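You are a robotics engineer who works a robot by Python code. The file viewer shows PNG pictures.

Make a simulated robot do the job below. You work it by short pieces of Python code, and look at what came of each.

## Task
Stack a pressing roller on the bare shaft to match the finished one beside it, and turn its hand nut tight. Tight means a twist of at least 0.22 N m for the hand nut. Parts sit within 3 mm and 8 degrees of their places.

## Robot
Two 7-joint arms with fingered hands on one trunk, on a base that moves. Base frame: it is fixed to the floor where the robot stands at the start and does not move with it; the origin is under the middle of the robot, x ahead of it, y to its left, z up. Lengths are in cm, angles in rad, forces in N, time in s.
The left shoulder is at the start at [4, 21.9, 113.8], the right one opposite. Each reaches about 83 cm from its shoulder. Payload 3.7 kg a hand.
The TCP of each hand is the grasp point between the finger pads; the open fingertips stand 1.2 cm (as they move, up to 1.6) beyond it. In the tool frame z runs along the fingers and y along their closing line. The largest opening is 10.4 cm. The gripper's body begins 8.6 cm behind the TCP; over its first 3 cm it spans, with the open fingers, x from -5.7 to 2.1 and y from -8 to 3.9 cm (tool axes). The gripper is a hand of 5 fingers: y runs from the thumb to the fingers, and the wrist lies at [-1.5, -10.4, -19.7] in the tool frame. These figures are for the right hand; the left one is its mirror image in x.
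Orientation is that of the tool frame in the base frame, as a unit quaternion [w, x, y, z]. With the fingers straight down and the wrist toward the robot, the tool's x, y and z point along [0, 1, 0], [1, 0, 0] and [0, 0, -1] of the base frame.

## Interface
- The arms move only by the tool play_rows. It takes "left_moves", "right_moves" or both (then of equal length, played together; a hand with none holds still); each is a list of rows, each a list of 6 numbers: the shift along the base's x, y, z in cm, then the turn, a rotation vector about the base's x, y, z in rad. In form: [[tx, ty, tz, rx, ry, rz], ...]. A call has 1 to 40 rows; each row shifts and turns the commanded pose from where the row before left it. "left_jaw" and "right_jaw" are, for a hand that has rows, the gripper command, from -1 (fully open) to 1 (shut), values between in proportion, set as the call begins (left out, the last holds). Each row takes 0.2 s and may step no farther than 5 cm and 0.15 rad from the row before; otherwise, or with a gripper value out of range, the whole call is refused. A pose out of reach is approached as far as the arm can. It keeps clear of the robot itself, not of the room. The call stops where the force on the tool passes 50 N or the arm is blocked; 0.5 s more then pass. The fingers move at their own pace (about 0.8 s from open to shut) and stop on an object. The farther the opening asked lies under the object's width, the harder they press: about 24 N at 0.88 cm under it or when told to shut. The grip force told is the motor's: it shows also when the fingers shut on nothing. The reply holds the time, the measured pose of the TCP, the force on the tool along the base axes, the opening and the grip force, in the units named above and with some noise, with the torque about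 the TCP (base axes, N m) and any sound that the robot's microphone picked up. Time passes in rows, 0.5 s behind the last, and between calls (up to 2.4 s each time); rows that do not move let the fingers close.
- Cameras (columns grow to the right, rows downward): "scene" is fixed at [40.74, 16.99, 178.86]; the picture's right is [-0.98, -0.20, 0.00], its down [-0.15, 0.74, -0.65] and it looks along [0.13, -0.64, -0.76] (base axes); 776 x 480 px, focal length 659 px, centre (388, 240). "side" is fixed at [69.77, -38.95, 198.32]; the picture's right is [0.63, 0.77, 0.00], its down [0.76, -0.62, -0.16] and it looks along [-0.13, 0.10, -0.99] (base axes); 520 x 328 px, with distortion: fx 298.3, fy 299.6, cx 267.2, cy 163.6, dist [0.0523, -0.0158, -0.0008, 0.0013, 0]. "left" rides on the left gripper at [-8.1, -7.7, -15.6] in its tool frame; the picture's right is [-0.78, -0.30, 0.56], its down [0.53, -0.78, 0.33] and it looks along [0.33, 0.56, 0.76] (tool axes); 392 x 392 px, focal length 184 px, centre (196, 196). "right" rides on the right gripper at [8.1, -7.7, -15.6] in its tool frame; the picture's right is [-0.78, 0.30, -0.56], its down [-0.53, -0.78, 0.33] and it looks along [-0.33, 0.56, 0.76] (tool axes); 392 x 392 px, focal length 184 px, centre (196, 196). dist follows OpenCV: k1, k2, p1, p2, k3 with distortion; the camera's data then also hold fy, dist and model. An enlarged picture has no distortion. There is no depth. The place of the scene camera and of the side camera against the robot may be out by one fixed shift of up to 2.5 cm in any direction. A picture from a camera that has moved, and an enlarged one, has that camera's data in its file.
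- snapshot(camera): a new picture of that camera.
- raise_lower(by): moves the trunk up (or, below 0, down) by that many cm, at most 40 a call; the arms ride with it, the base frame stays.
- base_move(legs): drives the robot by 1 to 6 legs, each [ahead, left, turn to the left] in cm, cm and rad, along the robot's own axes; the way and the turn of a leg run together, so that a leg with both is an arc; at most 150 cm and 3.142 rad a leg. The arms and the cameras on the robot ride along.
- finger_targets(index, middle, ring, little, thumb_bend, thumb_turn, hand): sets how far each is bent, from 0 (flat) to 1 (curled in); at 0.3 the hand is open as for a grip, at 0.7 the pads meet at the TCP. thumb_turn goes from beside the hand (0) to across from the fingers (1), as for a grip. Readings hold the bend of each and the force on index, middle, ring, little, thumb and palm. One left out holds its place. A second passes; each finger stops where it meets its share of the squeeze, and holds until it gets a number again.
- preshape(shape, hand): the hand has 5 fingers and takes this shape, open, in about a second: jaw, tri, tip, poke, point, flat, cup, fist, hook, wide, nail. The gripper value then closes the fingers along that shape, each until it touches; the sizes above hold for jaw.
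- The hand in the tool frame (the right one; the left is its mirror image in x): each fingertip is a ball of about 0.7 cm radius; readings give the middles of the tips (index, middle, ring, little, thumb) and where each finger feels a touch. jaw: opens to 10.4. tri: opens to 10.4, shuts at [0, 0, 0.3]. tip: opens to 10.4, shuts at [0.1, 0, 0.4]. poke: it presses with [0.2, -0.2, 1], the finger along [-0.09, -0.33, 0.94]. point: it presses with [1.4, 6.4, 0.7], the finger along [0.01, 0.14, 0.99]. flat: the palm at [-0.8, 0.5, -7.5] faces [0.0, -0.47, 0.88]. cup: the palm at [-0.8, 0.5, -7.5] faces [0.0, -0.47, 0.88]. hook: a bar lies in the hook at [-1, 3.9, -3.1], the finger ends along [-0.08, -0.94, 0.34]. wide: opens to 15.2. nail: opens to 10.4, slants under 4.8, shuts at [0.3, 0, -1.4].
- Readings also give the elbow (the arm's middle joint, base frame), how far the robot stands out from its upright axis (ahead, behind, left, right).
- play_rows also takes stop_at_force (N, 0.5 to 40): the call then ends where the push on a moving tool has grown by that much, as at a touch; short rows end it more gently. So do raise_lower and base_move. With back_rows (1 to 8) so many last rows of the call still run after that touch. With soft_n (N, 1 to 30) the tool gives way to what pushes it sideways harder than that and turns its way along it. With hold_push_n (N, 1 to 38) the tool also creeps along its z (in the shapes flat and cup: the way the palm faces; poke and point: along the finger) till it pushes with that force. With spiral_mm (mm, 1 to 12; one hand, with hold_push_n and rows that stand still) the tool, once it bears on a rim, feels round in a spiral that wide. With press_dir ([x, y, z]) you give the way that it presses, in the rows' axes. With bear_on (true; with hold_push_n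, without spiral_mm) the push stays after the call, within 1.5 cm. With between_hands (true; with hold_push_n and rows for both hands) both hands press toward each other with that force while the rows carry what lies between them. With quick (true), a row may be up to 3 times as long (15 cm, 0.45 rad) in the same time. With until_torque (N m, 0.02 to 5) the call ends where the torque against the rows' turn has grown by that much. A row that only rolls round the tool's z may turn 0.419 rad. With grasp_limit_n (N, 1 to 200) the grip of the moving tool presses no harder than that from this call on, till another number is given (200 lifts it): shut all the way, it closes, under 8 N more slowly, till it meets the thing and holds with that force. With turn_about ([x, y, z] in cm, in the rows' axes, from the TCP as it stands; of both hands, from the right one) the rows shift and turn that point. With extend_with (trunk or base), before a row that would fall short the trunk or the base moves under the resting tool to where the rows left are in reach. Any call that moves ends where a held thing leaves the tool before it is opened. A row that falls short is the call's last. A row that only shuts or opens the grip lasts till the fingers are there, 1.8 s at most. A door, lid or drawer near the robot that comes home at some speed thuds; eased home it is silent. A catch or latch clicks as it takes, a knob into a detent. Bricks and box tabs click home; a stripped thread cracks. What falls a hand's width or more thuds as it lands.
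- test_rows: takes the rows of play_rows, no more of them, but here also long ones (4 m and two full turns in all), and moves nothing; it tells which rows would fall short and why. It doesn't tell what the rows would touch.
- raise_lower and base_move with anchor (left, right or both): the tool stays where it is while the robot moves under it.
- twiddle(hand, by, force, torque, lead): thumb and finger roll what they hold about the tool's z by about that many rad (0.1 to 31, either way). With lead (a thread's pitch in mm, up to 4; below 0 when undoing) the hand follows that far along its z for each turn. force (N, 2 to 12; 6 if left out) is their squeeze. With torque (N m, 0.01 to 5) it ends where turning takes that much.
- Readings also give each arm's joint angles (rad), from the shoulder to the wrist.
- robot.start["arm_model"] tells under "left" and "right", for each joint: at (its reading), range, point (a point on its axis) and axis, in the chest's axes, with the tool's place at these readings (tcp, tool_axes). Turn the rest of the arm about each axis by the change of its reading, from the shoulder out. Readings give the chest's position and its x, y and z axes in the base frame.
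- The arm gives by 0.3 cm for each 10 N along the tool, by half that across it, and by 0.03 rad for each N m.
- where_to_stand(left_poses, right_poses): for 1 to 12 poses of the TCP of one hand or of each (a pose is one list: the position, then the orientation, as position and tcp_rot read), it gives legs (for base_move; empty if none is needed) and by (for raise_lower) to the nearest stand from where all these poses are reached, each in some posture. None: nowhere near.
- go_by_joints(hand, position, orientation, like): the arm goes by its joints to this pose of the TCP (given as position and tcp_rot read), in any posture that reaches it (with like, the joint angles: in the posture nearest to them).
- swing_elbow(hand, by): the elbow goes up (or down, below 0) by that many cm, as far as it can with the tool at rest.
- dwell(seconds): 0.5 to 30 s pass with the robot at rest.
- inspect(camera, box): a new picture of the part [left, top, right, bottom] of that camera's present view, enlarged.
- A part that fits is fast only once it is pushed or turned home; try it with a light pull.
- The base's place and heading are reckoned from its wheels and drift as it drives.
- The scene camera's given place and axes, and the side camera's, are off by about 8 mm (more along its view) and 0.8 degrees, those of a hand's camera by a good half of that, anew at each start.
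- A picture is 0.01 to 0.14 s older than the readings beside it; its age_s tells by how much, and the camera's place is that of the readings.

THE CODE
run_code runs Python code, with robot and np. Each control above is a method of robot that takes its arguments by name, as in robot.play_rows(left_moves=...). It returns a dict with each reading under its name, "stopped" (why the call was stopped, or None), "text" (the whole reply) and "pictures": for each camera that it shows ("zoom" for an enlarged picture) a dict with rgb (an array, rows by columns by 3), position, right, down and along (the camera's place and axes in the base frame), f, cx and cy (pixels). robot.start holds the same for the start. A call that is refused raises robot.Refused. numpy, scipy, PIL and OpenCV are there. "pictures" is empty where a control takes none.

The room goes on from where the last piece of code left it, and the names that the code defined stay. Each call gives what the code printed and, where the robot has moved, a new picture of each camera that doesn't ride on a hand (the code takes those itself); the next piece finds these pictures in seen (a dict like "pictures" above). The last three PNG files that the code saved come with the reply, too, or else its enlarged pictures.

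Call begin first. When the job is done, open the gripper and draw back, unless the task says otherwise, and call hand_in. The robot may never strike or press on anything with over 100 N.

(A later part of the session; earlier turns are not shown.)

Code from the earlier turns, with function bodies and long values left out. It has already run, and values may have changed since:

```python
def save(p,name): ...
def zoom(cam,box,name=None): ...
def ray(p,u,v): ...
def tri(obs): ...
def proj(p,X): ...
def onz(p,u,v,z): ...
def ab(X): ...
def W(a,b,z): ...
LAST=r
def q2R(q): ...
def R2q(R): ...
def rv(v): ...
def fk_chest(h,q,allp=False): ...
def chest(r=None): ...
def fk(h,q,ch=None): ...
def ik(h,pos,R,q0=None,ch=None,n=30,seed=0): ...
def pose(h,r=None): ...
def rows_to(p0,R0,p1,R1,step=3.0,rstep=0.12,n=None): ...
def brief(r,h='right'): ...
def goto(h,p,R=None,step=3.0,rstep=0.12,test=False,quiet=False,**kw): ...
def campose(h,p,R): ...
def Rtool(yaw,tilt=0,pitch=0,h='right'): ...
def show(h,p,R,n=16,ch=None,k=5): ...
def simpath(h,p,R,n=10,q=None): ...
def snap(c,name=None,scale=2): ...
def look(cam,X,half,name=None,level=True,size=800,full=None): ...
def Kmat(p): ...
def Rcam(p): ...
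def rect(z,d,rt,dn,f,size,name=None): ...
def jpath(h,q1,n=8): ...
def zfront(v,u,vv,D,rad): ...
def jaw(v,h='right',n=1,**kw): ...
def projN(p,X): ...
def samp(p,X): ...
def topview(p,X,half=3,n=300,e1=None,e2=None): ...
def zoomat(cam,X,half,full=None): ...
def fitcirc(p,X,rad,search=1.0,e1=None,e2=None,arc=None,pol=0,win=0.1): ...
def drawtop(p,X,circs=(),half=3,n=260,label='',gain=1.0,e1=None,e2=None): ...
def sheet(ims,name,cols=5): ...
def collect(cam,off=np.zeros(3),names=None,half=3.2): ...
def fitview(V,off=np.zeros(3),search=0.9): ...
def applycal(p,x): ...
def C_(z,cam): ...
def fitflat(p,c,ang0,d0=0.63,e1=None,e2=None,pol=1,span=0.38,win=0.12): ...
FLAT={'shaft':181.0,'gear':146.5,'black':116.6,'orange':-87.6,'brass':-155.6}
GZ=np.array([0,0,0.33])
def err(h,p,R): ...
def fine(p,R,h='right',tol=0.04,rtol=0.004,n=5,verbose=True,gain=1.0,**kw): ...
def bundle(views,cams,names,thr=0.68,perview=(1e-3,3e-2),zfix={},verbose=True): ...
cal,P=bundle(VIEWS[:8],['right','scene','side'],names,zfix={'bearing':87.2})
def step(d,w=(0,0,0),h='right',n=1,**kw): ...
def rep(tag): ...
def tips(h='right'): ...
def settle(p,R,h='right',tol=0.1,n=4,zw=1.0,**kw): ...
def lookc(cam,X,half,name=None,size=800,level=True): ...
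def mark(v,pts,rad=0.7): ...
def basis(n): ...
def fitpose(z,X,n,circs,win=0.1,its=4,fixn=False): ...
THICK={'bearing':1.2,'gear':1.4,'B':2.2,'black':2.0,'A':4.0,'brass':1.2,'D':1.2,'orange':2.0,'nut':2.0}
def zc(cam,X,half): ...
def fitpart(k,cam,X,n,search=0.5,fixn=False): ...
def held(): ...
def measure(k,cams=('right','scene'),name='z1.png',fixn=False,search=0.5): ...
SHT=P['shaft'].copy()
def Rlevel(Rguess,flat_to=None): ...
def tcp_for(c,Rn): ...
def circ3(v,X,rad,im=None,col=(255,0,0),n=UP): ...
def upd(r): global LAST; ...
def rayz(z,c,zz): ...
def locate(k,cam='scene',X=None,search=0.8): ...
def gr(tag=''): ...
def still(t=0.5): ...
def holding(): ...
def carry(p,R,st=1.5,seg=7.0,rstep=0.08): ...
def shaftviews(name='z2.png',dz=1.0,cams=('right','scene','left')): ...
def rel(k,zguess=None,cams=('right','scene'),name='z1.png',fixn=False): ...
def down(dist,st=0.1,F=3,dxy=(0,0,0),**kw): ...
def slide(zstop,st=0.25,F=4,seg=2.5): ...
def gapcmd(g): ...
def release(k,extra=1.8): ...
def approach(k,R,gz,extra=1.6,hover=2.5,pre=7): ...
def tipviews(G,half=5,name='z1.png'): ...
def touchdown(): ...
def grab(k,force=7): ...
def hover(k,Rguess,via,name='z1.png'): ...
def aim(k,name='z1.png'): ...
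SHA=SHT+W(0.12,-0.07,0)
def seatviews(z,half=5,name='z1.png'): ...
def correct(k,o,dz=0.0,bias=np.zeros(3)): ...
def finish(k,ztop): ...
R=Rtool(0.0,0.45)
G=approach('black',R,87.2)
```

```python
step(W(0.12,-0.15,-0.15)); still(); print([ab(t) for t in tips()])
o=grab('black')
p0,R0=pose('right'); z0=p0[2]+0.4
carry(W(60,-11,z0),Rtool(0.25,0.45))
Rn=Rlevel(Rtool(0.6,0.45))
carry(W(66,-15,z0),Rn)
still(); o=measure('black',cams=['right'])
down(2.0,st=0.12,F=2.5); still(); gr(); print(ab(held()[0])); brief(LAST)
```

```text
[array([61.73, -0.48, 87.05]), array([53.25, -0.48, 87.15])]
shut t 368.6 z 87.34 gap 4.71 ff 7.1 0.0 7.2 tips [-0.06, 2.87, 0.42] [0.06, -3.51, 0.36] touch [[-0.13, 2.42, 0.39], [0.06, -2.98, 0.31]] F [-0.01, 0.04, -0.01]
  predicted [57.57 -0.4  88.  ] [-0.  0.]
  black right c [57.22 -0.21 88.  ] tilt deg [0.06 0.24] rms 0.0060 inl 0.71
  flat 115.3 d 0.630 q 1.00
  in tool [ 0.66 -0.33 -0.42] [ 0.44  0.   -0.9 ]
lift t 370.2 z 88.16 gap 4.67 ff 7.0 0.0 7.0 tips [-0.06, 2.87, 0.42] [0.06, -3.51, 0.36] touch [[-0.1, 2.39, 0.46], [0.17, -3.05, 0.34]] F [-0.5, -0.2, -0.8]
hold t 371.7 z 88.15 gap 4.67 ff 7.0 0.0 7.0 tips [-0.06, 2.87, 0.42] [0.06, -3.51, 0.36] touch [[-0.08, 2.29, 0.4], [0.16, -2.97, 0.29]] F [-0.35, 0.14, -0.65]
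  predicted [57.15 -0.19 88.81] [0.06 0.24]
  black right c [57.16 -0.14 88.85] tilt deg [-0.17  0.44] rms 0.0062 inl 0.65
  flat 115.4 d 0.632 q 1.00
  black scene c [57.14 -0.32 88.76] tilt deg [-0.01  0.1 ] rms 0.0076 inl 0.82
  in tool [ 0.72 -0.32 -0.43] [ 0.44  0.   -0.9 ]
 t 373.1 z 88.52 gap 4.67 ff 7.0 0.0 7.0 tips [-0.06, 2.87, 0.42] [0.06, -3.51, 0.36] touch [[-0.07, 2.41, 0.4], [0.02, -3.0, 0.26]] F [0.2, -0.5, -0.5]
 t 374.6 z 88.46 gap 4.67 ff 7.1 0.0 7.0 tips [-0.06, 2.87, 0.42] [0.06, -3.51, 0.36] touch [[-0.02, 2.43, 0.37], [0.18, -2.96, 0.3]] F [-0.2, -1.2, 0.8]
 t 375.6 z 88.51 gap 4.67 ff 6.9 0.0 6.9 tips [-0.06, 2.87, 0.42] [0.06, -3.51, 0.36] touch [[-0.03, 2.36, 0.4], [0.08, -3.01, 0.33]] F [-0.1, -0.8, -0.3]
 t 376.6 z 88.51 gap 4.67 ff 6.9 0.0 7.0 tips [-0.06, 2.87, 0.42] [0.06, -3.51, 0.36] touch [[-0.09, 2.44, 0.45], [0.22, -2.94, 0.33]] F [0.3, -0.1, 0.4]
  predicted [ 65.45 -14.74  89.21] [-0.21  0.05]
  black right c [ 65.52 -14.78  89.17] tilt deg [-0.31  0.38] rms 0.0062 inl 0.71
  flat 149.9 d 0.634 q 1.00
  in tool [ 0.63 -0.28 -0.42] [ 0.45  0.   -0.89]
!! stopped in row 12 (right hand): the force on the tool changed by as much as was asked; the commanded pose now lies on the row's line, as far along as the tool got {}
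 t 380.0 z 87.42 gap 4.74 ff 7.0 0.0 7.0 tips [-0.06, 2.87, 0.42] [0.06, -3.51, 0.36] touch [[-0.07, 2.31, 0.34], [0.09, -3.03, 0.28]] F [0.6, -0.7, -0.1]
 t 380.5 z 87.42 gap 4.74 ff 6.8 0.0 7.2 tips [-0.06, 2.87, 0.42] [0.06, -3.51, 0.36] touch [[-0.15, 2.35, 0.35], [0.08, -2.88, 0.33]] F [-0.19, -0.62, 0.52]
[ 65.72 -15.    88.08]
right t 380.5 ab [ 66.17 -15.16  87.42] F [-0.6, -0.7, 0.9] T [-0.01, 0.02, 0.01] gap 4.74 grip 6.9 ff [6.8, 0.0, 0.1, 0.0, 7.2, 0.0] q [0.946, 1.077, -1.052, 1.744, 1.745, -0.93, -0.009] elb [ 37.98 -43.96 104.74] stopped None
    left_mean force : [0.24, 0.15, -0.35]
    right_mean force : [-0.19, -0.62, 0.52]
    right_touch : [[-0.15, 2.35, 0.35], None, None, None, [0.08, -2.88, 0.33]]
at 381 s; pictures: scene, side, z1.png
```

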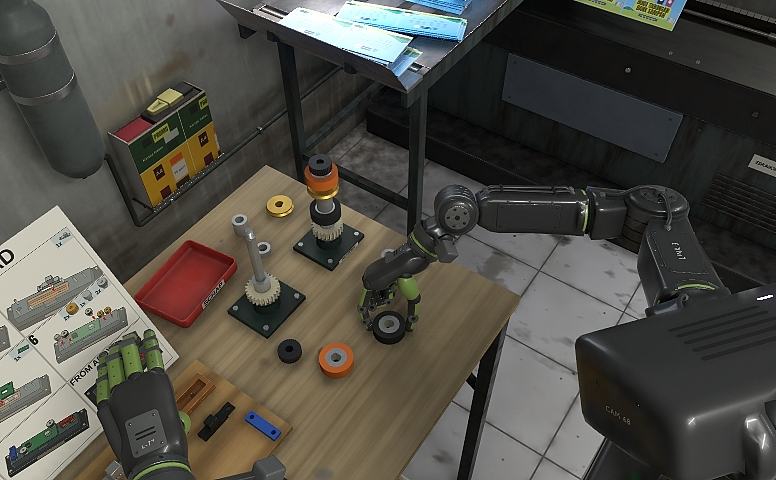

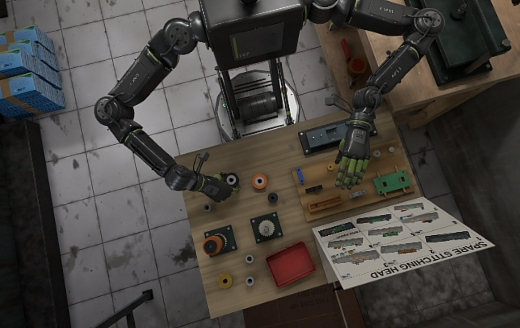

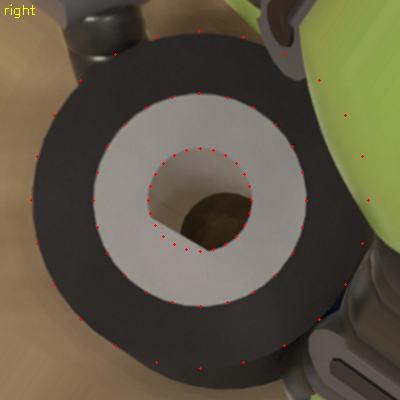

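```python
jaw(gapcmd(7.2),n=3); step([0,0,6],n=5)
P['black'],_=locate('black','scene',X=W(65.7,-15,88.0)); FLAT['black']=150.0; print(ab(P['black']))
R=Rtool(-0.75,0.45)
G=approach('black',R,87.15,pre=6)
step([0,0,-0.35],n=2); still(); gr(); print([ab(t) for t in tips()]); brief(LAST)
if max(t[2] for t in tips())>87.35: step([0,0,-0.15]); still()
o=grab('black')
```

```text
black scene c [ 65.77 -15.1   87.78] tilt deg [-0.  0.] rms 0.0088 inl 0.81
[ 65.68 -14.99  88.  ]
   err [-0.03, 0.08, 0.01] [0.0003, -0.0031, -0.0063]
  black right c [ 65.69 -15.04  88.05] tilt deg [ 0. -0.] rms 0.0062 inl 0.76
located [ 65.71 -15.05  88.  ] was [ 65.68 -14.99  88.  ]
   err [-0.01, -0.01, 0.08] [-0.0021, -0.0045, 0.006]
 t 394.2 z 87.37 gap 7.03 ff 0.0 0.0 0.0 tips [-0.06, 4.23, 0.28] [-0.08, -4.31, 0.21] touch [] F [0.71, 0.22, 0.07]
[array([ 68.62, -18.23,  87.08]), array([ 62.37, -12.4 ,  87.16])]
right t 394.2 ab [ 65.49 -15.37  87.37] F [0.5, 0.7, 0.9] T [0.03, 0.02, 0.01] gap 7.03 grip 0.0 ff [0.0, 0.0, 0.0, 0.0, 0.0, 0.0] q [0.906, 0.972, -1.166, 2.29, 0.435, -1.574, 2.089] elb [ 39.17 -41.87 102.21] stopped None
    left_mean force : [-0.08, 0.33, 0.09]
    right_mean force : [0.71, 0.22, 0.07]
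shut t 396.1 z 87.38 gap 4.6 ff 6.3 0.1 6.3 tips [-0.01, 2.93, 0.43] [-0.02, -3.31, 0.25] touch [[-0.05, 2.53, 0.4], [-0.15, -2.71, 0.28]] F [0.03, -0.18, -0.15]
  predicted [ 65.71 -15.05  88.  ] [-0. -0.]
  black right c [ 65.51 -14.94  87.97] tilt deg [ 0.18 -0.  ] rms 0.0056 inl 0.74
  flat 149.9 d 0.628 q 1.00
  in tool [ 0.55 -0.28 -0.39] [ 0.43 -0.   -0.9 ]
lift t 397.8 z 88.25 gap 4.6 ff 6.4 0.0 6.4 tips [-0.01, 2.93, 0.43] [-0.02, -3.31, 0.25] touch [[-0.11, 2.49, 0.38], [0.0, -2.73, 0.3]] F [-0.8, -0.4, -0.2]
hold t 399.3 z 88.26 gap 4.6 ff 6.4 0.1 6.3 tips [-0.01, 2.93, 0.43] [-0.02, -3.31, 0.25] touch [[-0.05, 2.52, 0.41], [-0.04, -2.78, 0.32]] F [0.0, -0.07, -0.73]
  predicted [ 65.6  -14.7   88.85] [ 0.18 -0.  ]
  black right c [ 65.52 -14.8   88.84] tilt deg [0.59 0.21] rms 0.0052 inl 0.67
  flat 149.7 d 0.631 q 1.00
  black scene c [ 65.55 -14.78  88.75] tilt deg [0.85 0.15] rms 0.0075 inl 0.70
  in tool [ 0.43 -0.27 -0.44] [ 0.44  0.   -0.9 ]
at 399 s; pictures: scene, side, z1.png
```

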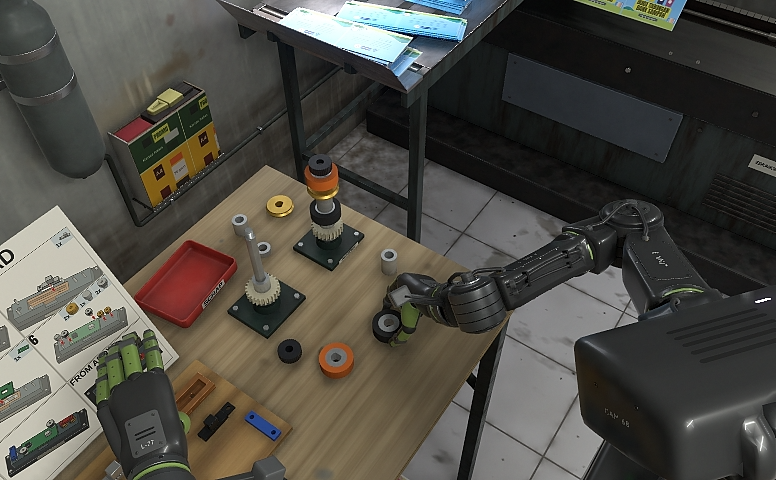

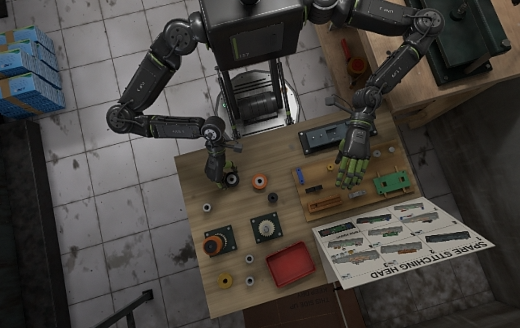

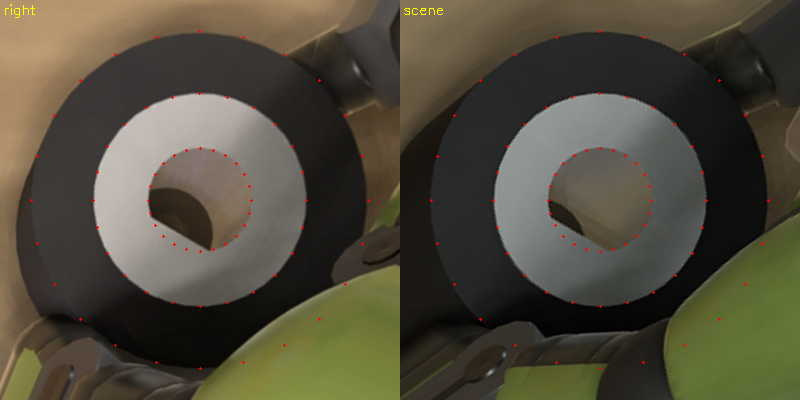

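```python
o=hover('black',pose('right')[1],[(76,-12)])
correct('black',o,-0.2,bias=W(-0.02,0,0))
o=aim('black')
dz=held()[0][2]-THICK['black']-SHT[2]+1.1
r=down(dz,st=0.15,F=2.5); still(); gr()
o=aim('black')
```

```text
t 400.5 z 93.38 gap 4.62 ff 6.4 0.0 6.4 tips [-0.01, 2.93, 0.43] [-0.02, -3.31, 0.25] touch [[0.05, 2.55, 0.43], [0.0, -2.7, 0.3]] F [-0.2, 0.7, -0.6]
 t 402.5 z 98.29 gap 4.62 ff 6.6 0.0 6.5 tips [-0.01, 2.93, 0.43] [0.1, -3.24, 0.26] touch [[-0.01, 2.5, 0.4], [-0.02, -2.69, 0.35]] F [0.1, -0.9, -0.8]
 t 404.0 z 103.48 gap 4.66 ff 7.0 0.1 7.0 tips [0.03, 2.93, 0.38] [0.03, -3.35, 0.35] touch [[-0.01, 2.47, 0.38], [-0.05, -2.81, 0.31]] F [0.3, -0.1, -1.1]
 t 405.4 z 108.57 gap 4.66 ff 7.1 0.0 7.1 tips [0.03, 2.93, 0.38] [0.03, -3.35, 0.35] touch [[-0.02, 2.48, 0.4], [0.05, -2.75, 0.42]] F [-0.9, 1.1, -0.9]
 t 406.7 z 108.56 gap 4.66 ff 7.1 0.0 7.0 tips [0.03, 2.93, 0.38] [0.03, -3.35, 0.35] touch [[0.02, 2.5, 0.47], [0.02, -2.82, 0.35]] F [0.1, 0.9, -1.2]
 t 408.1 z 108.26 gap 4.68 ff 7.0 0.0 7.0 tips [0.03, 2.93, 0.38] [-0.09, -3.29, 0.33] touch [[0.03, 2.49, 0.41], [-0.15, -2.79, 0.37]] F [0.4, -0.3, -1.2]
   err [0.12, 0.12, 0.09] [0.0008, 0.0002, -0.0037]
  predicted [ 85.33  -7.03 108.21] [-0.03  0.03]
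  black right c [ 85.4   -6.79 108.23] tilt deg [-0.56  0.15] rms 0.0060 inl 0.68
  flat -179.3 d 0.639 q 1.00
  black scene c [ 85.59  -6.85 108.07] tilt deg [-0.76  0.09] rms 0.0078 inl 0.68
  in tool [ 0.66 -0.25 -0.35] [ 0.44 -0.01 -0.9 ]
shaft minus part: by hand cam [ 0.06 -0.13 -2.65]  by scene [-0.12 -0.09 -2.65]
  predicted [ 85.5   -6.67 108.18] [0.33 0.15]
  black right c [ 85.58  -6.55 108.14] tilt deg [0.3  0.12] rms 0.0055 inl 0.67
  flat -179.3 d 0.636 q 1.00
  black scene c [ 85.62  -6.69 107.82] tilt deg [0.08 0.06] rms 0.0081 inl 0.68
  in tool [ 0.76 -0.2  -0.26] [ 0.44 -0.01 -0.9 ]
shaft minus part: by hand cam [-0.12 -0.36 -2.55]  by scene [-0.03 -0.34 -2.55]
 t 416.2 z 105.86 gap 4.55 ff 6.2 0.1 7.3 tips [0.03, 2.93, 0.38] [0.01, -3.22, 0.22] touch [[0.05, 2.49, 0.39], [-0.07, -2.78, 0.3]] F [-0.4, 0.9, -0.9]
 t 416.7 z 105.86 gap 4.55 ff 6.3 0.0 7.3 tips [0.03, 2.93, 0.38] [0.01, -3.22, 0.22] touch [[0.02, 2.45, 0.48], [-0.09, -2.74, 0.27]] F [-1.51, 0.48, -0.69]
  predicted [ 85.53  -6.59 106.43] [0.14 0.1 ]
  black right c [ 85.44  -6.79 106.38] tilt deg [0.45 0.84] rms 0.0058 inl 0.69
  flat -178.7 d 0.631 q 1.00
  black scene c [ 85.58  -6.83 106.11] tilt deg [0.11 0.79] rms 0.0084 inl 0.70
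  in tool [ 0.55 -0.25 -0.3 ] [ 0.45 -0.01 -0.89]
shaft minus part: by hand cam [ 0.02 -0.13 -0.79]  by scene [-0.04 -0.17 -0.79]
at 417 s; pictures: scene, side, z1.png
```

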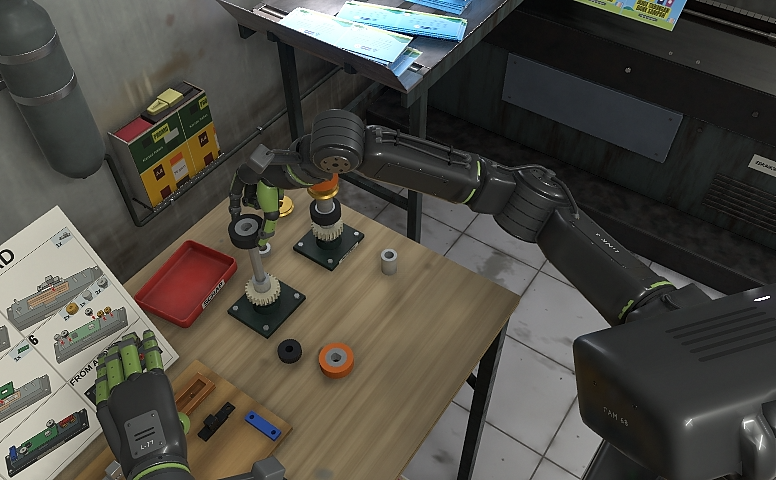

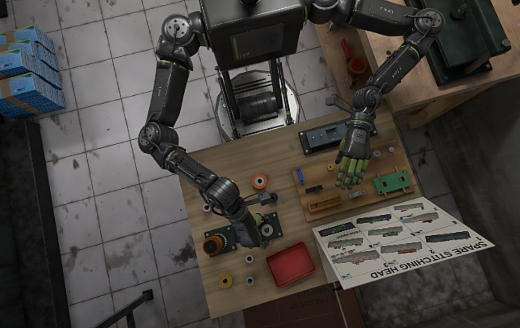

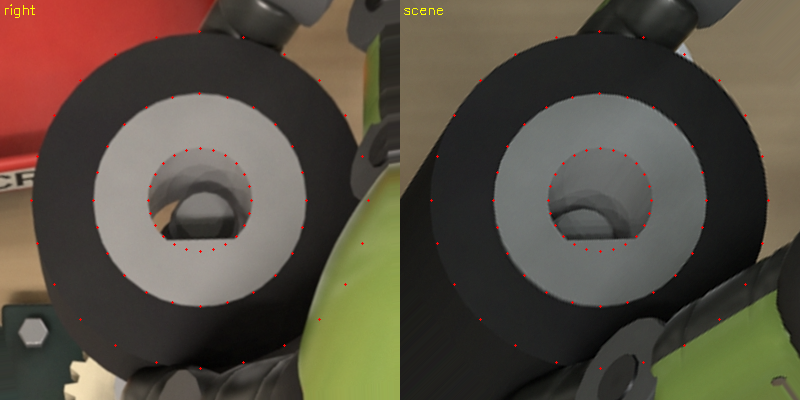

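```python
step(W(-0.05,-0.13,0),n=2); still(); gr()
o=aim('black')
x=rel('black')
```

```text
t 417.7 z 105.85 gap 4.55 ff 6.2 0.0 7.2 tips [0.03, 2.93, 0.38] [0.01, -3.22, 0.22] touch [[-0.02, 2.55, 0.39], [0.04, -2.8, 0.3]] F [-0.78, 0.54, -0.89]
  predicted [ 85.26  -6.9  106.37] [0.45 0.84]
  black right c [ 85.44  -6.86 106.37] tilt deg [0.46 0.62] rms 0.0061 inl 0.67
  flat -178.7 d 0.630 q 1.00
  black scene c [ 85.6   -6.97 106.14] tilt deg [0.04 0.61] rms 0.0079 inl 0.69
  in tool [ 0.62 -0.08 -0.28] [ 0.45 -0.01 -0.89]
shaft minus part: by hand cam [ 0.02 -0.06 -0.78]  by scene [-0.08 -0.01 -0.78]
  black right c [ 85.44  -6.86 106.37] tilt deg [0.51 0.62] rms 0.0063 inl 0.69
  flat 181.4 d 0.633 q 1.00
   tip r 0.482 inl 0.59 offset if dz=-0.79: [ 0.13 -0.16 -0.79]
  black scene c [ 85.59  -6.97 106.14] tilt deg [0.05 0.6 ] rms 0.0077 inl 0.68
   tip r 0.484 inl 0.55 offset if dz=-0.79: [ 0.17 -0.27 -0.79]
  tip minus bore centre [ 0.06 -0.16 -0.62] res [-0.02 -0.01  0.02  0.01  0.03]
at 418 s; pictures: scene, side, z1.png
```

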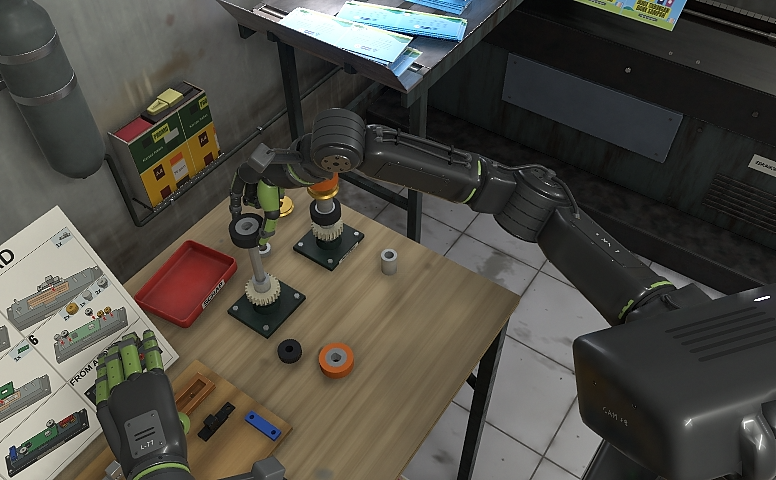

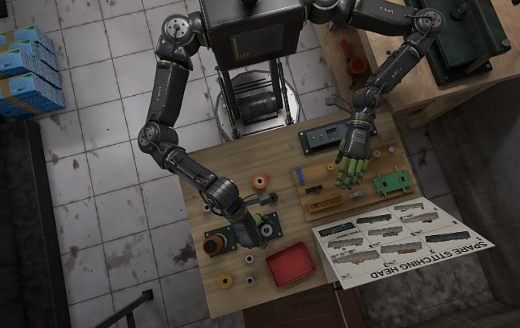

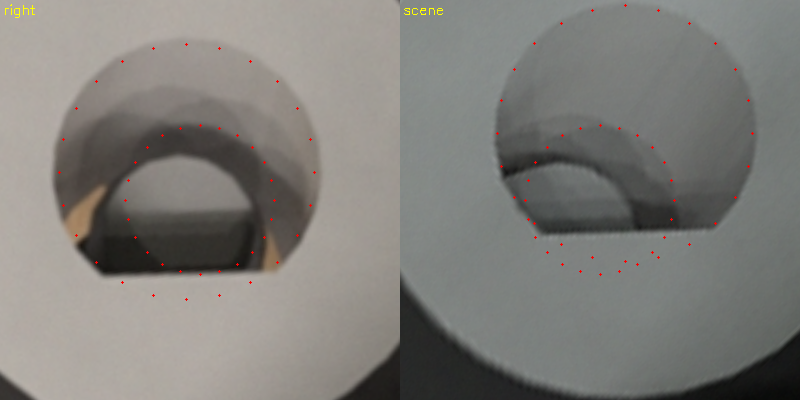

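```python
step(W(-0.04,-0.03,0))
finish('black',95.85)
seatviews(held()[0][2])
```

```text
t 421.1 z 104.49 gap 4.6 ff 6.9 0.0 6.9 tips [0.03, 2.93, 0.38] [0.01, -3.22, 0.22] touch [[-0.03, 2.49, 0.39], [-0.04, -2.76, 0.28]] F [0.6, 0.7, -0.6]
 t 424.1 z 101.99 gap 4.56 ff 7.0 0.0 6.8 tips [0.03, 2.93, 0.38] [0.01, -3.22, 0.22] touch [[-0.01, 2.43, 0.38], [-0.04, -2.72, 0.31]] F [-0.3, -0.2, -0.8]
 t 426.9 z 99.64 gap 4.56 ff 6.2 0.0 7.0 tips [0.03, 2.93, 0.38] [0.01, -3.22, 0.22] touch [[0.07, 2.44, 0.4], [0.0, -2.82, 0.3]] F [-1.0, 0.0, -0.9]
 t 429.8 z 96.97 gap 4.59 ff 6.6 0.1 6.7 tips [0.03, 2.93, 0.38] [0.08, -3.36, 0.34] touch [[-0.02, 2.42, 0.42], [0.03, -2.76, 0.29]] F [0.1, -0.2, -0.4]
 t 431.2 z 96.35 gap 4.59 ff 6.5 0.0 6.5 tips [0.03, 2.93, 0.38] [0.09, -3.25, 0.28] touch [[-0.06, 2.49, 0.37], [0.01, -2.79, 0.28]] F [0.1, 0.8, -0.4]
 t 432.2 z 96.26 gap 4.59 ff 6.4 0.0 6.6 tips [0.03, 2.93, 0.38] [0.09, -3.25, 0.28] touch [[0.03, 2.49, 0.42], [0.01, -2.85, 0.3]] F [-0.6, 0.4, -1.3]
end t 432.7 z 96.26 gap 4.59 ff 6.4 0.1 6.6 tips [0.03, 2.93, 0.38] [0.09, -3.25, 0.28] touch [[-0.01, 2.51, 0.47], [-0.04, -2.84, 0.32]] F [-0.32, 0.42, -0.45]
top at [85.49 -6.95 96.78] palm [6.4, 0.1, 0.0, 0.1, 6.6, 0.0]
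!! stopped in row 13 (right hand): the force on the tool changed by as much as was asked; the commanded pose now lies on the row's line, as far along as the tool got {}
 t 435.9 z 95.27 gap 4.57 ff 6.5 0.1 6.7 tips [0.03, 2.93, 0.38] [0.09, -3.25, 0.28] touch [[-0.06, 2.42, 0.34], [0.04, -2.74, 0.32]] F [-0.6, 0.2, 1.7]
 t 436.4 z 95.27 gap 4.57 ff 6.6 0.0 6.9 tips [0.03, 2.93, 0.38] [0.09, -3.25, 0.28] touch [[0.06, 2.37, 0.42], [-0.01, -2.77, 0.32]] F [-0.3, 0.03, 1.35]
top [85.47 -6.91 95.79] expected 95.85
at 436 s; pictures: scene, side, z1.png
```

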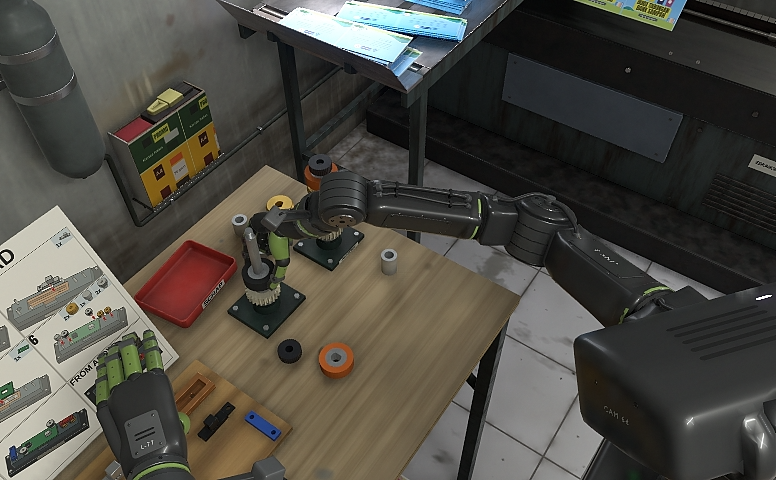

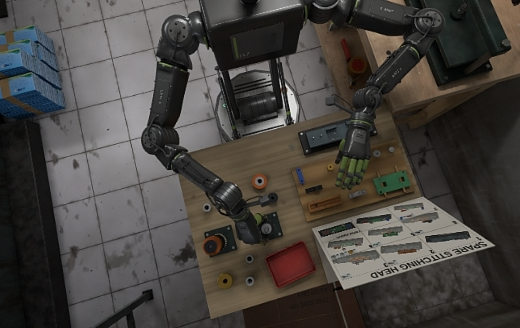

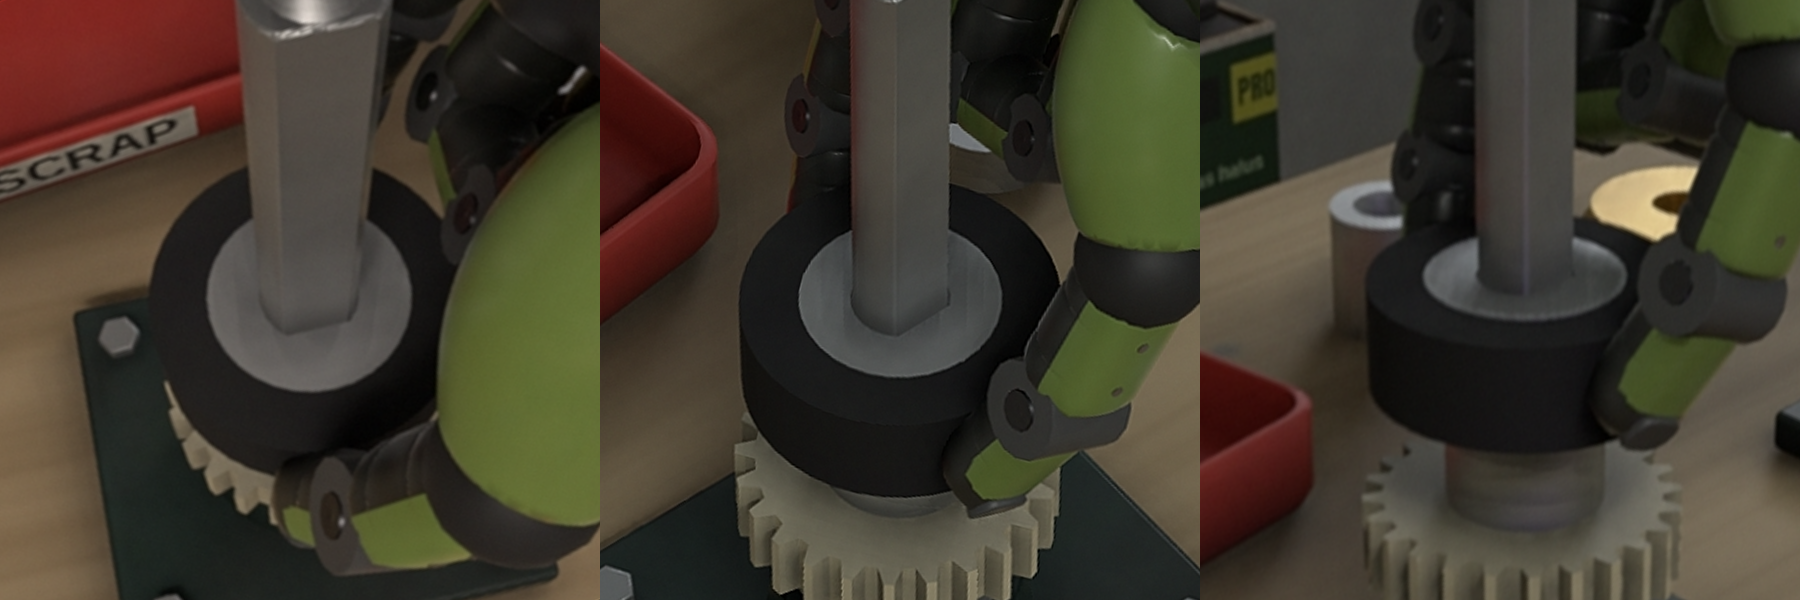

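```python
release('black')
R=Rtool(-0.3,0.45)
goto('right',W(73,-14,102),R,quiet=True)
G=approach('A',R,89.05)
step([0,0,-0.35],n=2); still(); gr(); print([ab(t) for t in tips()])
tipviews(G,4,'z2.png')
o=grab('A')
```

```text
open t 438.0 z 95.23 gap 7.46 ff 0.0 0.0 0.0 tips [0.01, 4.29, 0.36] [-0.04, -4.4, 0.27] touch [] F [-0.14, -0.05, 0.3]
   err [-0.0, 0.03, 0.03] [0.0026, 0.0012, -0.0054]
  A right c [ 73.28 -25.51  90.02] tilt deg [ 0. -0.] rms 0.0029 inl 0.99
located [ 73.29 -25.51  90.  ] was [ 73.25 -25.46  90.01]
   err [-0.06, -0.09, -0.05] [0.0004, -0.003, 0.0027]
 t 452.9 z 89.34 gap 4.49 ff 0.0 0.1 0.1 tips [-0.01, 2.91, 0.38] [0.09, -3.05, 0.28] touch [] F [0.46, -0.54, -0.05]
[array([ 76.09, -26.38,  88.99]), array([ 70.42, -24.56,  89.13])]
shut t 454.8 z 89.27 gap 2.28 ff 5.7 0.0 5.7 tips [0.04, 1.88, 0.35] [0.06, -1.76, 0.29] touch [[-0.12, 1.5, 0.26], [-0.02, -1.26, 0.25]] F [0.04, 0.01, -0.06]
  predicted [ 73.29 -25.51  90.  ] [-0.  0.]
  A right c [ 73.38 -25.55  89.97] tilt deg [ 0.62 -0.71] rms 0.0034 inl 0.91
  in tool [ 0.45  0.08 -0.59] [ 0.43  0.01 -0.91]
lift t 456.3 z 90.05 gap 2.5 ff 6.4 0.0 6.4 tips [0.04, 1.88, 0.35] [0.06, -1.76, 0.29] touch [[-0.1, 1.49, 0.34], [-0.15, -1.32, 0.23]] F [-0.3, 0.3, -0.2]
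hold t 457.8 z 90.02 gap 2.5 ff 6.3 0.0 6.6 tips [0.04, 1.88, 0.35] [0.06, -1.76, 0.29] touch [[-0.11, 1.46, 0.27], [-0.03, -1.26, 0.25]] F [-0.14, 0.07, -0.23]
  predicted [ 73.43 -25.44  90.74] [ 0.62 -0.71]
  A right c [ 73.36 -25.68  90.78] tilt deg [ 0.68 -0.58] rms 0.0032 inl 0.89
  A scene c [ 73.35 -25.6   90.86] tilt deg [ 0.79 -0.68] rms 0.0047 inl 0.81
  in tool [ 0.24  0.09 -0.73] [ 0.43  0.01 -0.9 ]
at 458 s; pictures: scene, side, z2.png, z1.png
```

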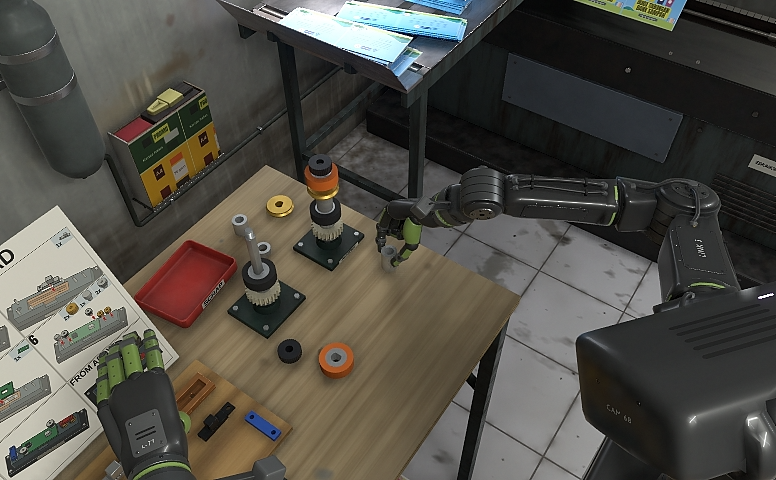

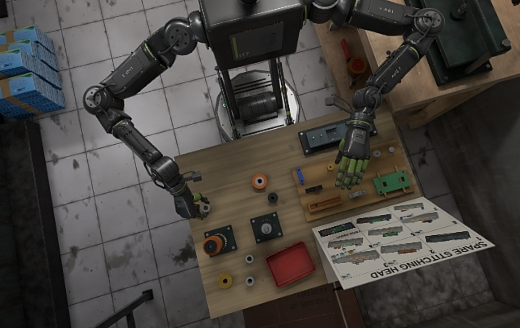

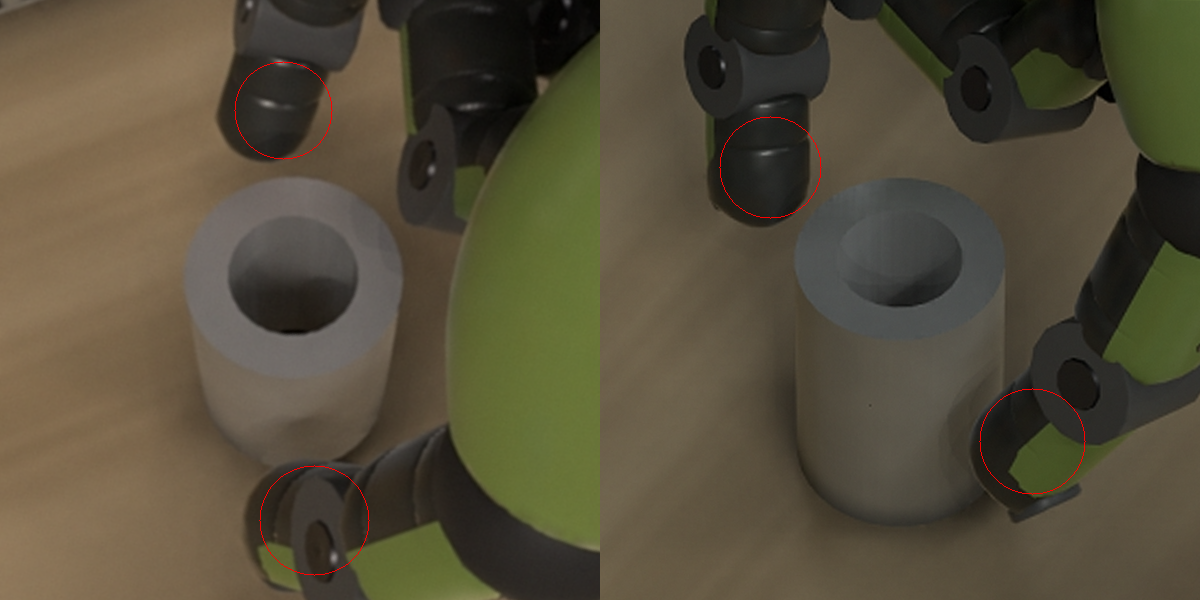

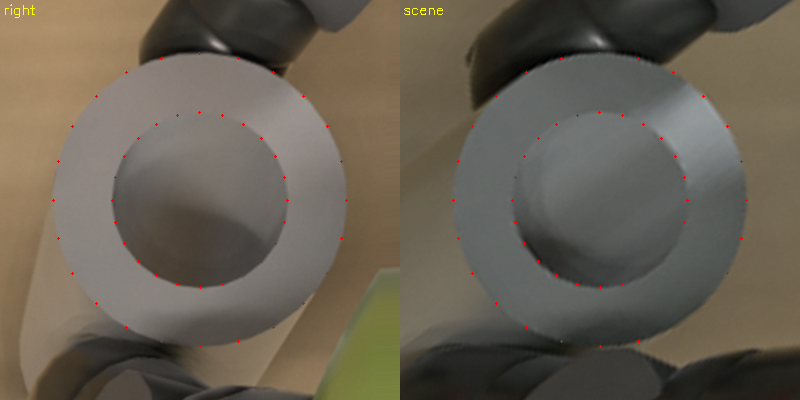

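```python
def offs(k,o):
    c,n,_=o['right']; cs=rayz(o['scene'][2],o['scene'][0],c[2])
    d=0.5*((SHA-c)+(SHT-cs))+n*THICK[k]; d[2]=0
    return d,np.degrees(np.arccos(n[2]))
def align(k,o,tol=0.11,n=6,bias=np.zeros(3)):
    for i in range(n):
        d,t=offs(k,o); d=d+bias; print(' >> offset',ab(d),'tilt %.2f'%t)
        if np.linalg.norm(d)<tol and t<0.7: return o
        if t>=0.7: correct(k,o,0,bias)
        else: step(0.75*d,n=2); still()
        o=aim(k)
    return o
o=hover('A',Rtool(-0.3,0.45),[(75,-13)])
o=align('A',o)
shaftviews(dz=2)
```

```text
t 459.0 z 95.02 gap 2.5 ff 6.3 0.0 6.5 tips [0.04, 1.88, 0.35] [0.06, -1.76, 0.29] touch [[-0.14, 1.5, 0.28], [-0.13, -1.29, 0.19]] F [-0.1, 0.8, -0.2]
 t 460.4 z 100.10 gap 2.5 ff 6.4 0.1 6.4 tips [0.02, 1.88, 0.44] [0.06, -1.76, 0.29] touch [[-0.15, 1.42, 0.26], [-0.1, -1.32, 0.18]] F [0.1, -0.1, -0.5]
 t 461.9 z 105.56 gap 2.43 ff 6.5 0.0 6.4 tips [0.01, 1.73, 0.33] [-0.11, -1.86, 0.33] touch [[-0.11, 1.43, 0.33], [-0.21, -1.29, 0.2]] F [0.4, -0.6, -0.5]
 t 463.5 z 110.13 gap 2.43 ff 6.5 0.1 6.4 tips [0.01, 1.73, 0.33] [-0.11, -1.86, 0.33] touch [[-0.14, 1.46, 0.35], [-0.23, -1.32, 0.22]] F [0.2, 0.4, -1.2]
 t 465.4 z 110.36 gap 2.32 ff 5.8 0.0 5.8 tips [0.12, 1.93, 0.42] [-0.06, -1.76, 0.25] touch [[-0.07, 1.45, 0.34], [-0.09, -1.21, 0.19]] F [-0.4, -0.1, -0.5]
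 t 466.7 z 110.07 gap 2.31 ff 5.8 0.0 5.9 tips [0.12, 1.93, 0.42] [-0.06, -1.76, 0.25] touch [[-0.13, 1.48, 0.3], [-0.14, -1.39, 0.18]] F [-0.8, -0.1, -0.9]
   err [0.04, -0.03, 0.0] [-0.0038, -0.0015, -0.0031]
  predicted [ 85.42  -6.91 110.29] [ 0.17 -0.16]
  A right c [ 85.51  -6.76 110.23] tilt deg [-0.   -0.91] rms 0.0033 inl 0.92
  A scene c [ 85.33  -6.63 110.32] tilt deg [-0.04 -0.96] rms 0.0042 inl 0.69
  in tool [ 0.36  0.13 -0.61] [ 0.42  0.01 -0.91]
shaft minus part: by hand cam [-0.05 -0.16 -4.65]  by scene [-0.07 -0.17 -4.65]
 >> offset [-0.06 -0.23  0.  ] tilt 0.91
  predicted [ 85.57  -6.81 110.28] [0.1  0.26]
  A right c [ 85.33  -6.9  110.23] tilt deg [-0.18  0.22] rms 0.0035 inl 0.92
  A scene c [ 85.33  -6.86 110.24] tilt deg [-0.18  0.31] rms 0.0049 inl 0.76
  in tool [ 0.2  -0.07 -0.63] [ 0.41  0.01 -0.91]
shaft minus part: by hand cam [ 0.13 -0.02 -4.65]  by scene [-0.    0.02 -4.65]
 >> offset [0.05 0.02 0.  ] tilt 0.28
at 470 s; pictures: scene, side, z1.png, z2.png
```

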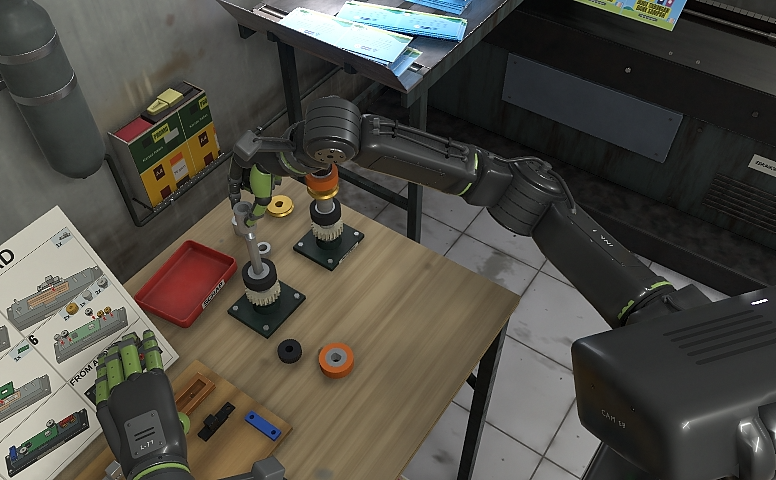

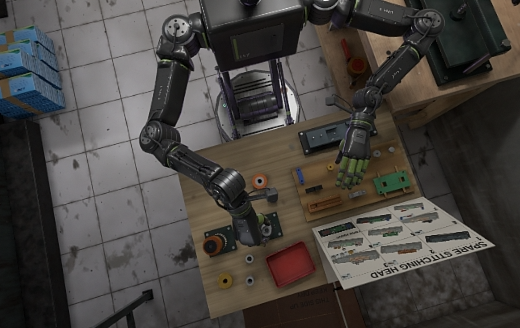

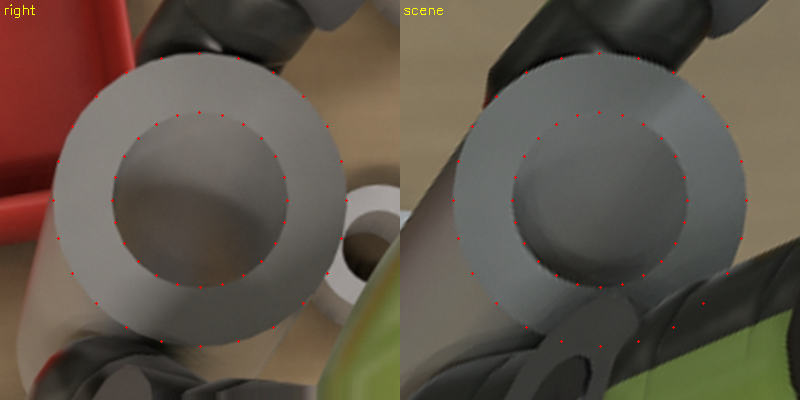

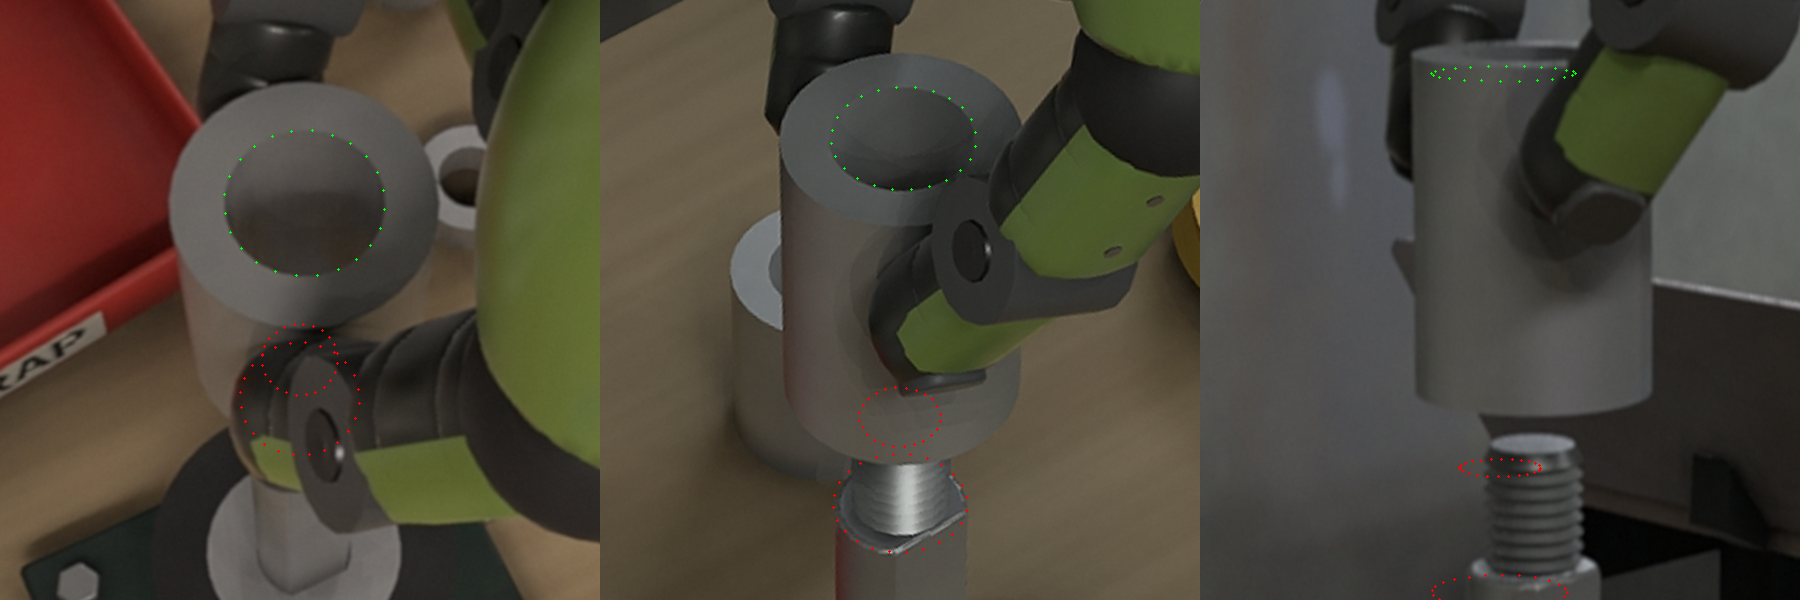

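```python
def overtip(k):
    dz=held()[0][2]-THICK[k]-SHT[2]+1.1
    r=down(dz,st=0.15,F=2.5); still(); gr()
    return (not r['stopped']),aim(k)
ok,o=overtip('A')
if ok:
    o=align('A',o,tol=0.09,n=3)
    finish('A',99.82)
seatviews(held()[0][2]-1)
```

```text
t 473.0 z 107.55 gap 2.28 ff 6.0 0.0 6.1 tips [-0.07, 1.82, 0.39] [0.03, -1.92, 0.34] touch [[-0.1, 1.4, 0.25], [-0.14, -1.29, 0.39]] F [-0.3, 0.2, -0.1]
 t 473.5 z 107.56 gap 2.28 ff 6.0 0.0 6.1 tips [-0.07, 1.82, 0.39] [0.03, -1.92, 0.34] touch [[-0.08, 1.37, 0.24], [-0.07, -1.28, 0.26]] F [-0.2, 0.13, -0.15]
  predicted [ 85.26  -6.91 108.21] [-0.18  0.22]
  A right c [ 85.36  -6.87 108.27] tilt deg [-0.77  0.71] rms 0.0034 inl 0.93
  A scene c [ 85.2   -6.89 108.29] tilt deg [-0.89  0.84] rms 0.0041 inl 0.77
  in tool [ 0.28  0.01 -0.65] [ 0.42 -0.   -0.91]
shaft minus part: by hand cam [ 0.1  -0.05 -2.68]  by scene [ 0.12  0.05 -2.68]
 >> offset [0.05 0.05 0.  ] tilt 1.05
  predicted [ 85.5   -6.85 108.23] [-0.4   0.09]
  A right c [ 85.41  -6.75 108.33] tilt deg [-0.17  0.23] rms 0.0032 inl 0.91
  A scene c [ 85.29  -6.75 108.42] tilt deg [-0.27  0.17] rms 0.0045 inl 0.70
  in tool [ 0.39 -0.1  -0.7 ] [ 0.42 -0.   -0.91]
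shaft minus part: by hand cam [ 0.04 -0.17 -2.74]  by scene [-0.03 -0.04 -2.74]
 >> offset [-0.   -0.09  0.  ] tilt 0.29
  predicted [ 85.41  -6.9  108.55] [-0.17  0.23]
  A right c [ 85.43  -7.13 108.38] tilt deg [-0.08  0.06] rms 0.0035 inl 0.90
  A scene c [ 85.32  -6.9  108.49] tilt deg [-0.24  0.19] rms 0.0047 inl 0.72
  in tool [ 0.13 -0.01 -0.63] [ 0.42  0.   -0.91]
shaft minus part: by hand cam [ 0.03  0.21 -2.79]  by scene [-0.08  0.11 -2.79]
 >> offset [-0.03  0.17  0.  ] tilt 0.10
  predicted [ 85.46  -7.   108.41] [-0.08  0.06]
  A right c [ 85.41  -6.83 108.43] tilt deg [-0.14  0.13] rms 0.0032 inl 0.93
  A scene c [ 85.27  -6.72 108.42] tilt deg [-0.28  0.24] rms 0.0044 inl 0.69
  in tool [ 0.27 -0.11 -0.59] [ 0.42  0.   -0.91]
shaft minus part: by hand cam [ 0.05 -0.09 -2.84]  by scene [ 0.07 -0.13 -2.84]
 t 480.0 z 106.44 gap 2.28 ff 6.0 0.0 6.3 tips [-0.07, 1.82, 0.39] [0.03, -1.92, 0.34] touch [[-0.11, 1.39, 0.39], [-0.05, -1.28, 0.35]] F [-1.2, 0.1, 0.0]
 t 483.0 z 103.88 gap 2.44 ff 6.5 0.0 6.9 tips [-0.01, 1.88, 0.27] [0.03, -1.92, 0.34] touch [[-0.13, 1.34, 0.25], [-0.08, -1.34, 0.22]] F [0.4, 1.5, -0.3]
 t 486.0 z 101.62 gap 2.37 ff 6.9 0.0 6.3 tips [-0.01, 1.88, 0.27] [0.03, -1.92, 0.34] touch [[-0.12, 1.36, 0.26], [-0.24, -1.37, 0.3]] F [1.0, 1.2, 0.2]
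 t 488.4 z 99.80 gap 2.38 ff 5.3 0.0 7.0 tips [0.06, 1.79, 0.3] [0.01, -1.81, 0.31] touch [[-0.11, 1.39, 0.31], [-0.05, -1.25, 0.29]] F [-1.0, -0.1, -0.6]
end t 488.9 z 99.80 gap 2.41 ff 5.3 0.1 7.2 tips [0.06, 1.79, 0.3] [0.01, -1.81, 0.31] touch [[-0.17, 1.43, 0.29], [-0.06, -1.3, 0.31]] F [-1.75, 0.2, -0.11]
top at [ 85.49  -6.7  100.45] palm [5.3, 0.1, 0.0, 0.2, 7.2, 0.0]
!! stopped in row 12 (right hand): the force on the tool changed by as much as was asked; the commanded pose now lies on the row's line, as far along as the tool got {}
 t 491.8 z 99.11 gap 2.4 ff 5.9 0.0 7.2 tips [0.06, 1.79, 0.3] [0.01, -1.81, 0.31] touch [[-0.07, 1.32, 0.3], [-0.05, -1.36, 0.27]] F [-1.5, 0.4, 0.8]
 t 492.3 z 99.12 gap 2.41 ff 4.9 0.0 7.9 tips [0.06, 1.79, 0.3] [0.05, -1.83, 0.37] touch [[-0.03, 1.26, 0.28], [-0.12, -1.41, 0.21]] F [-1.98, 0.88, 0.8]
top [85.44 -6.85 99.77] expected 99.82
at 492 s; pictures: scene, side, z1.png
```

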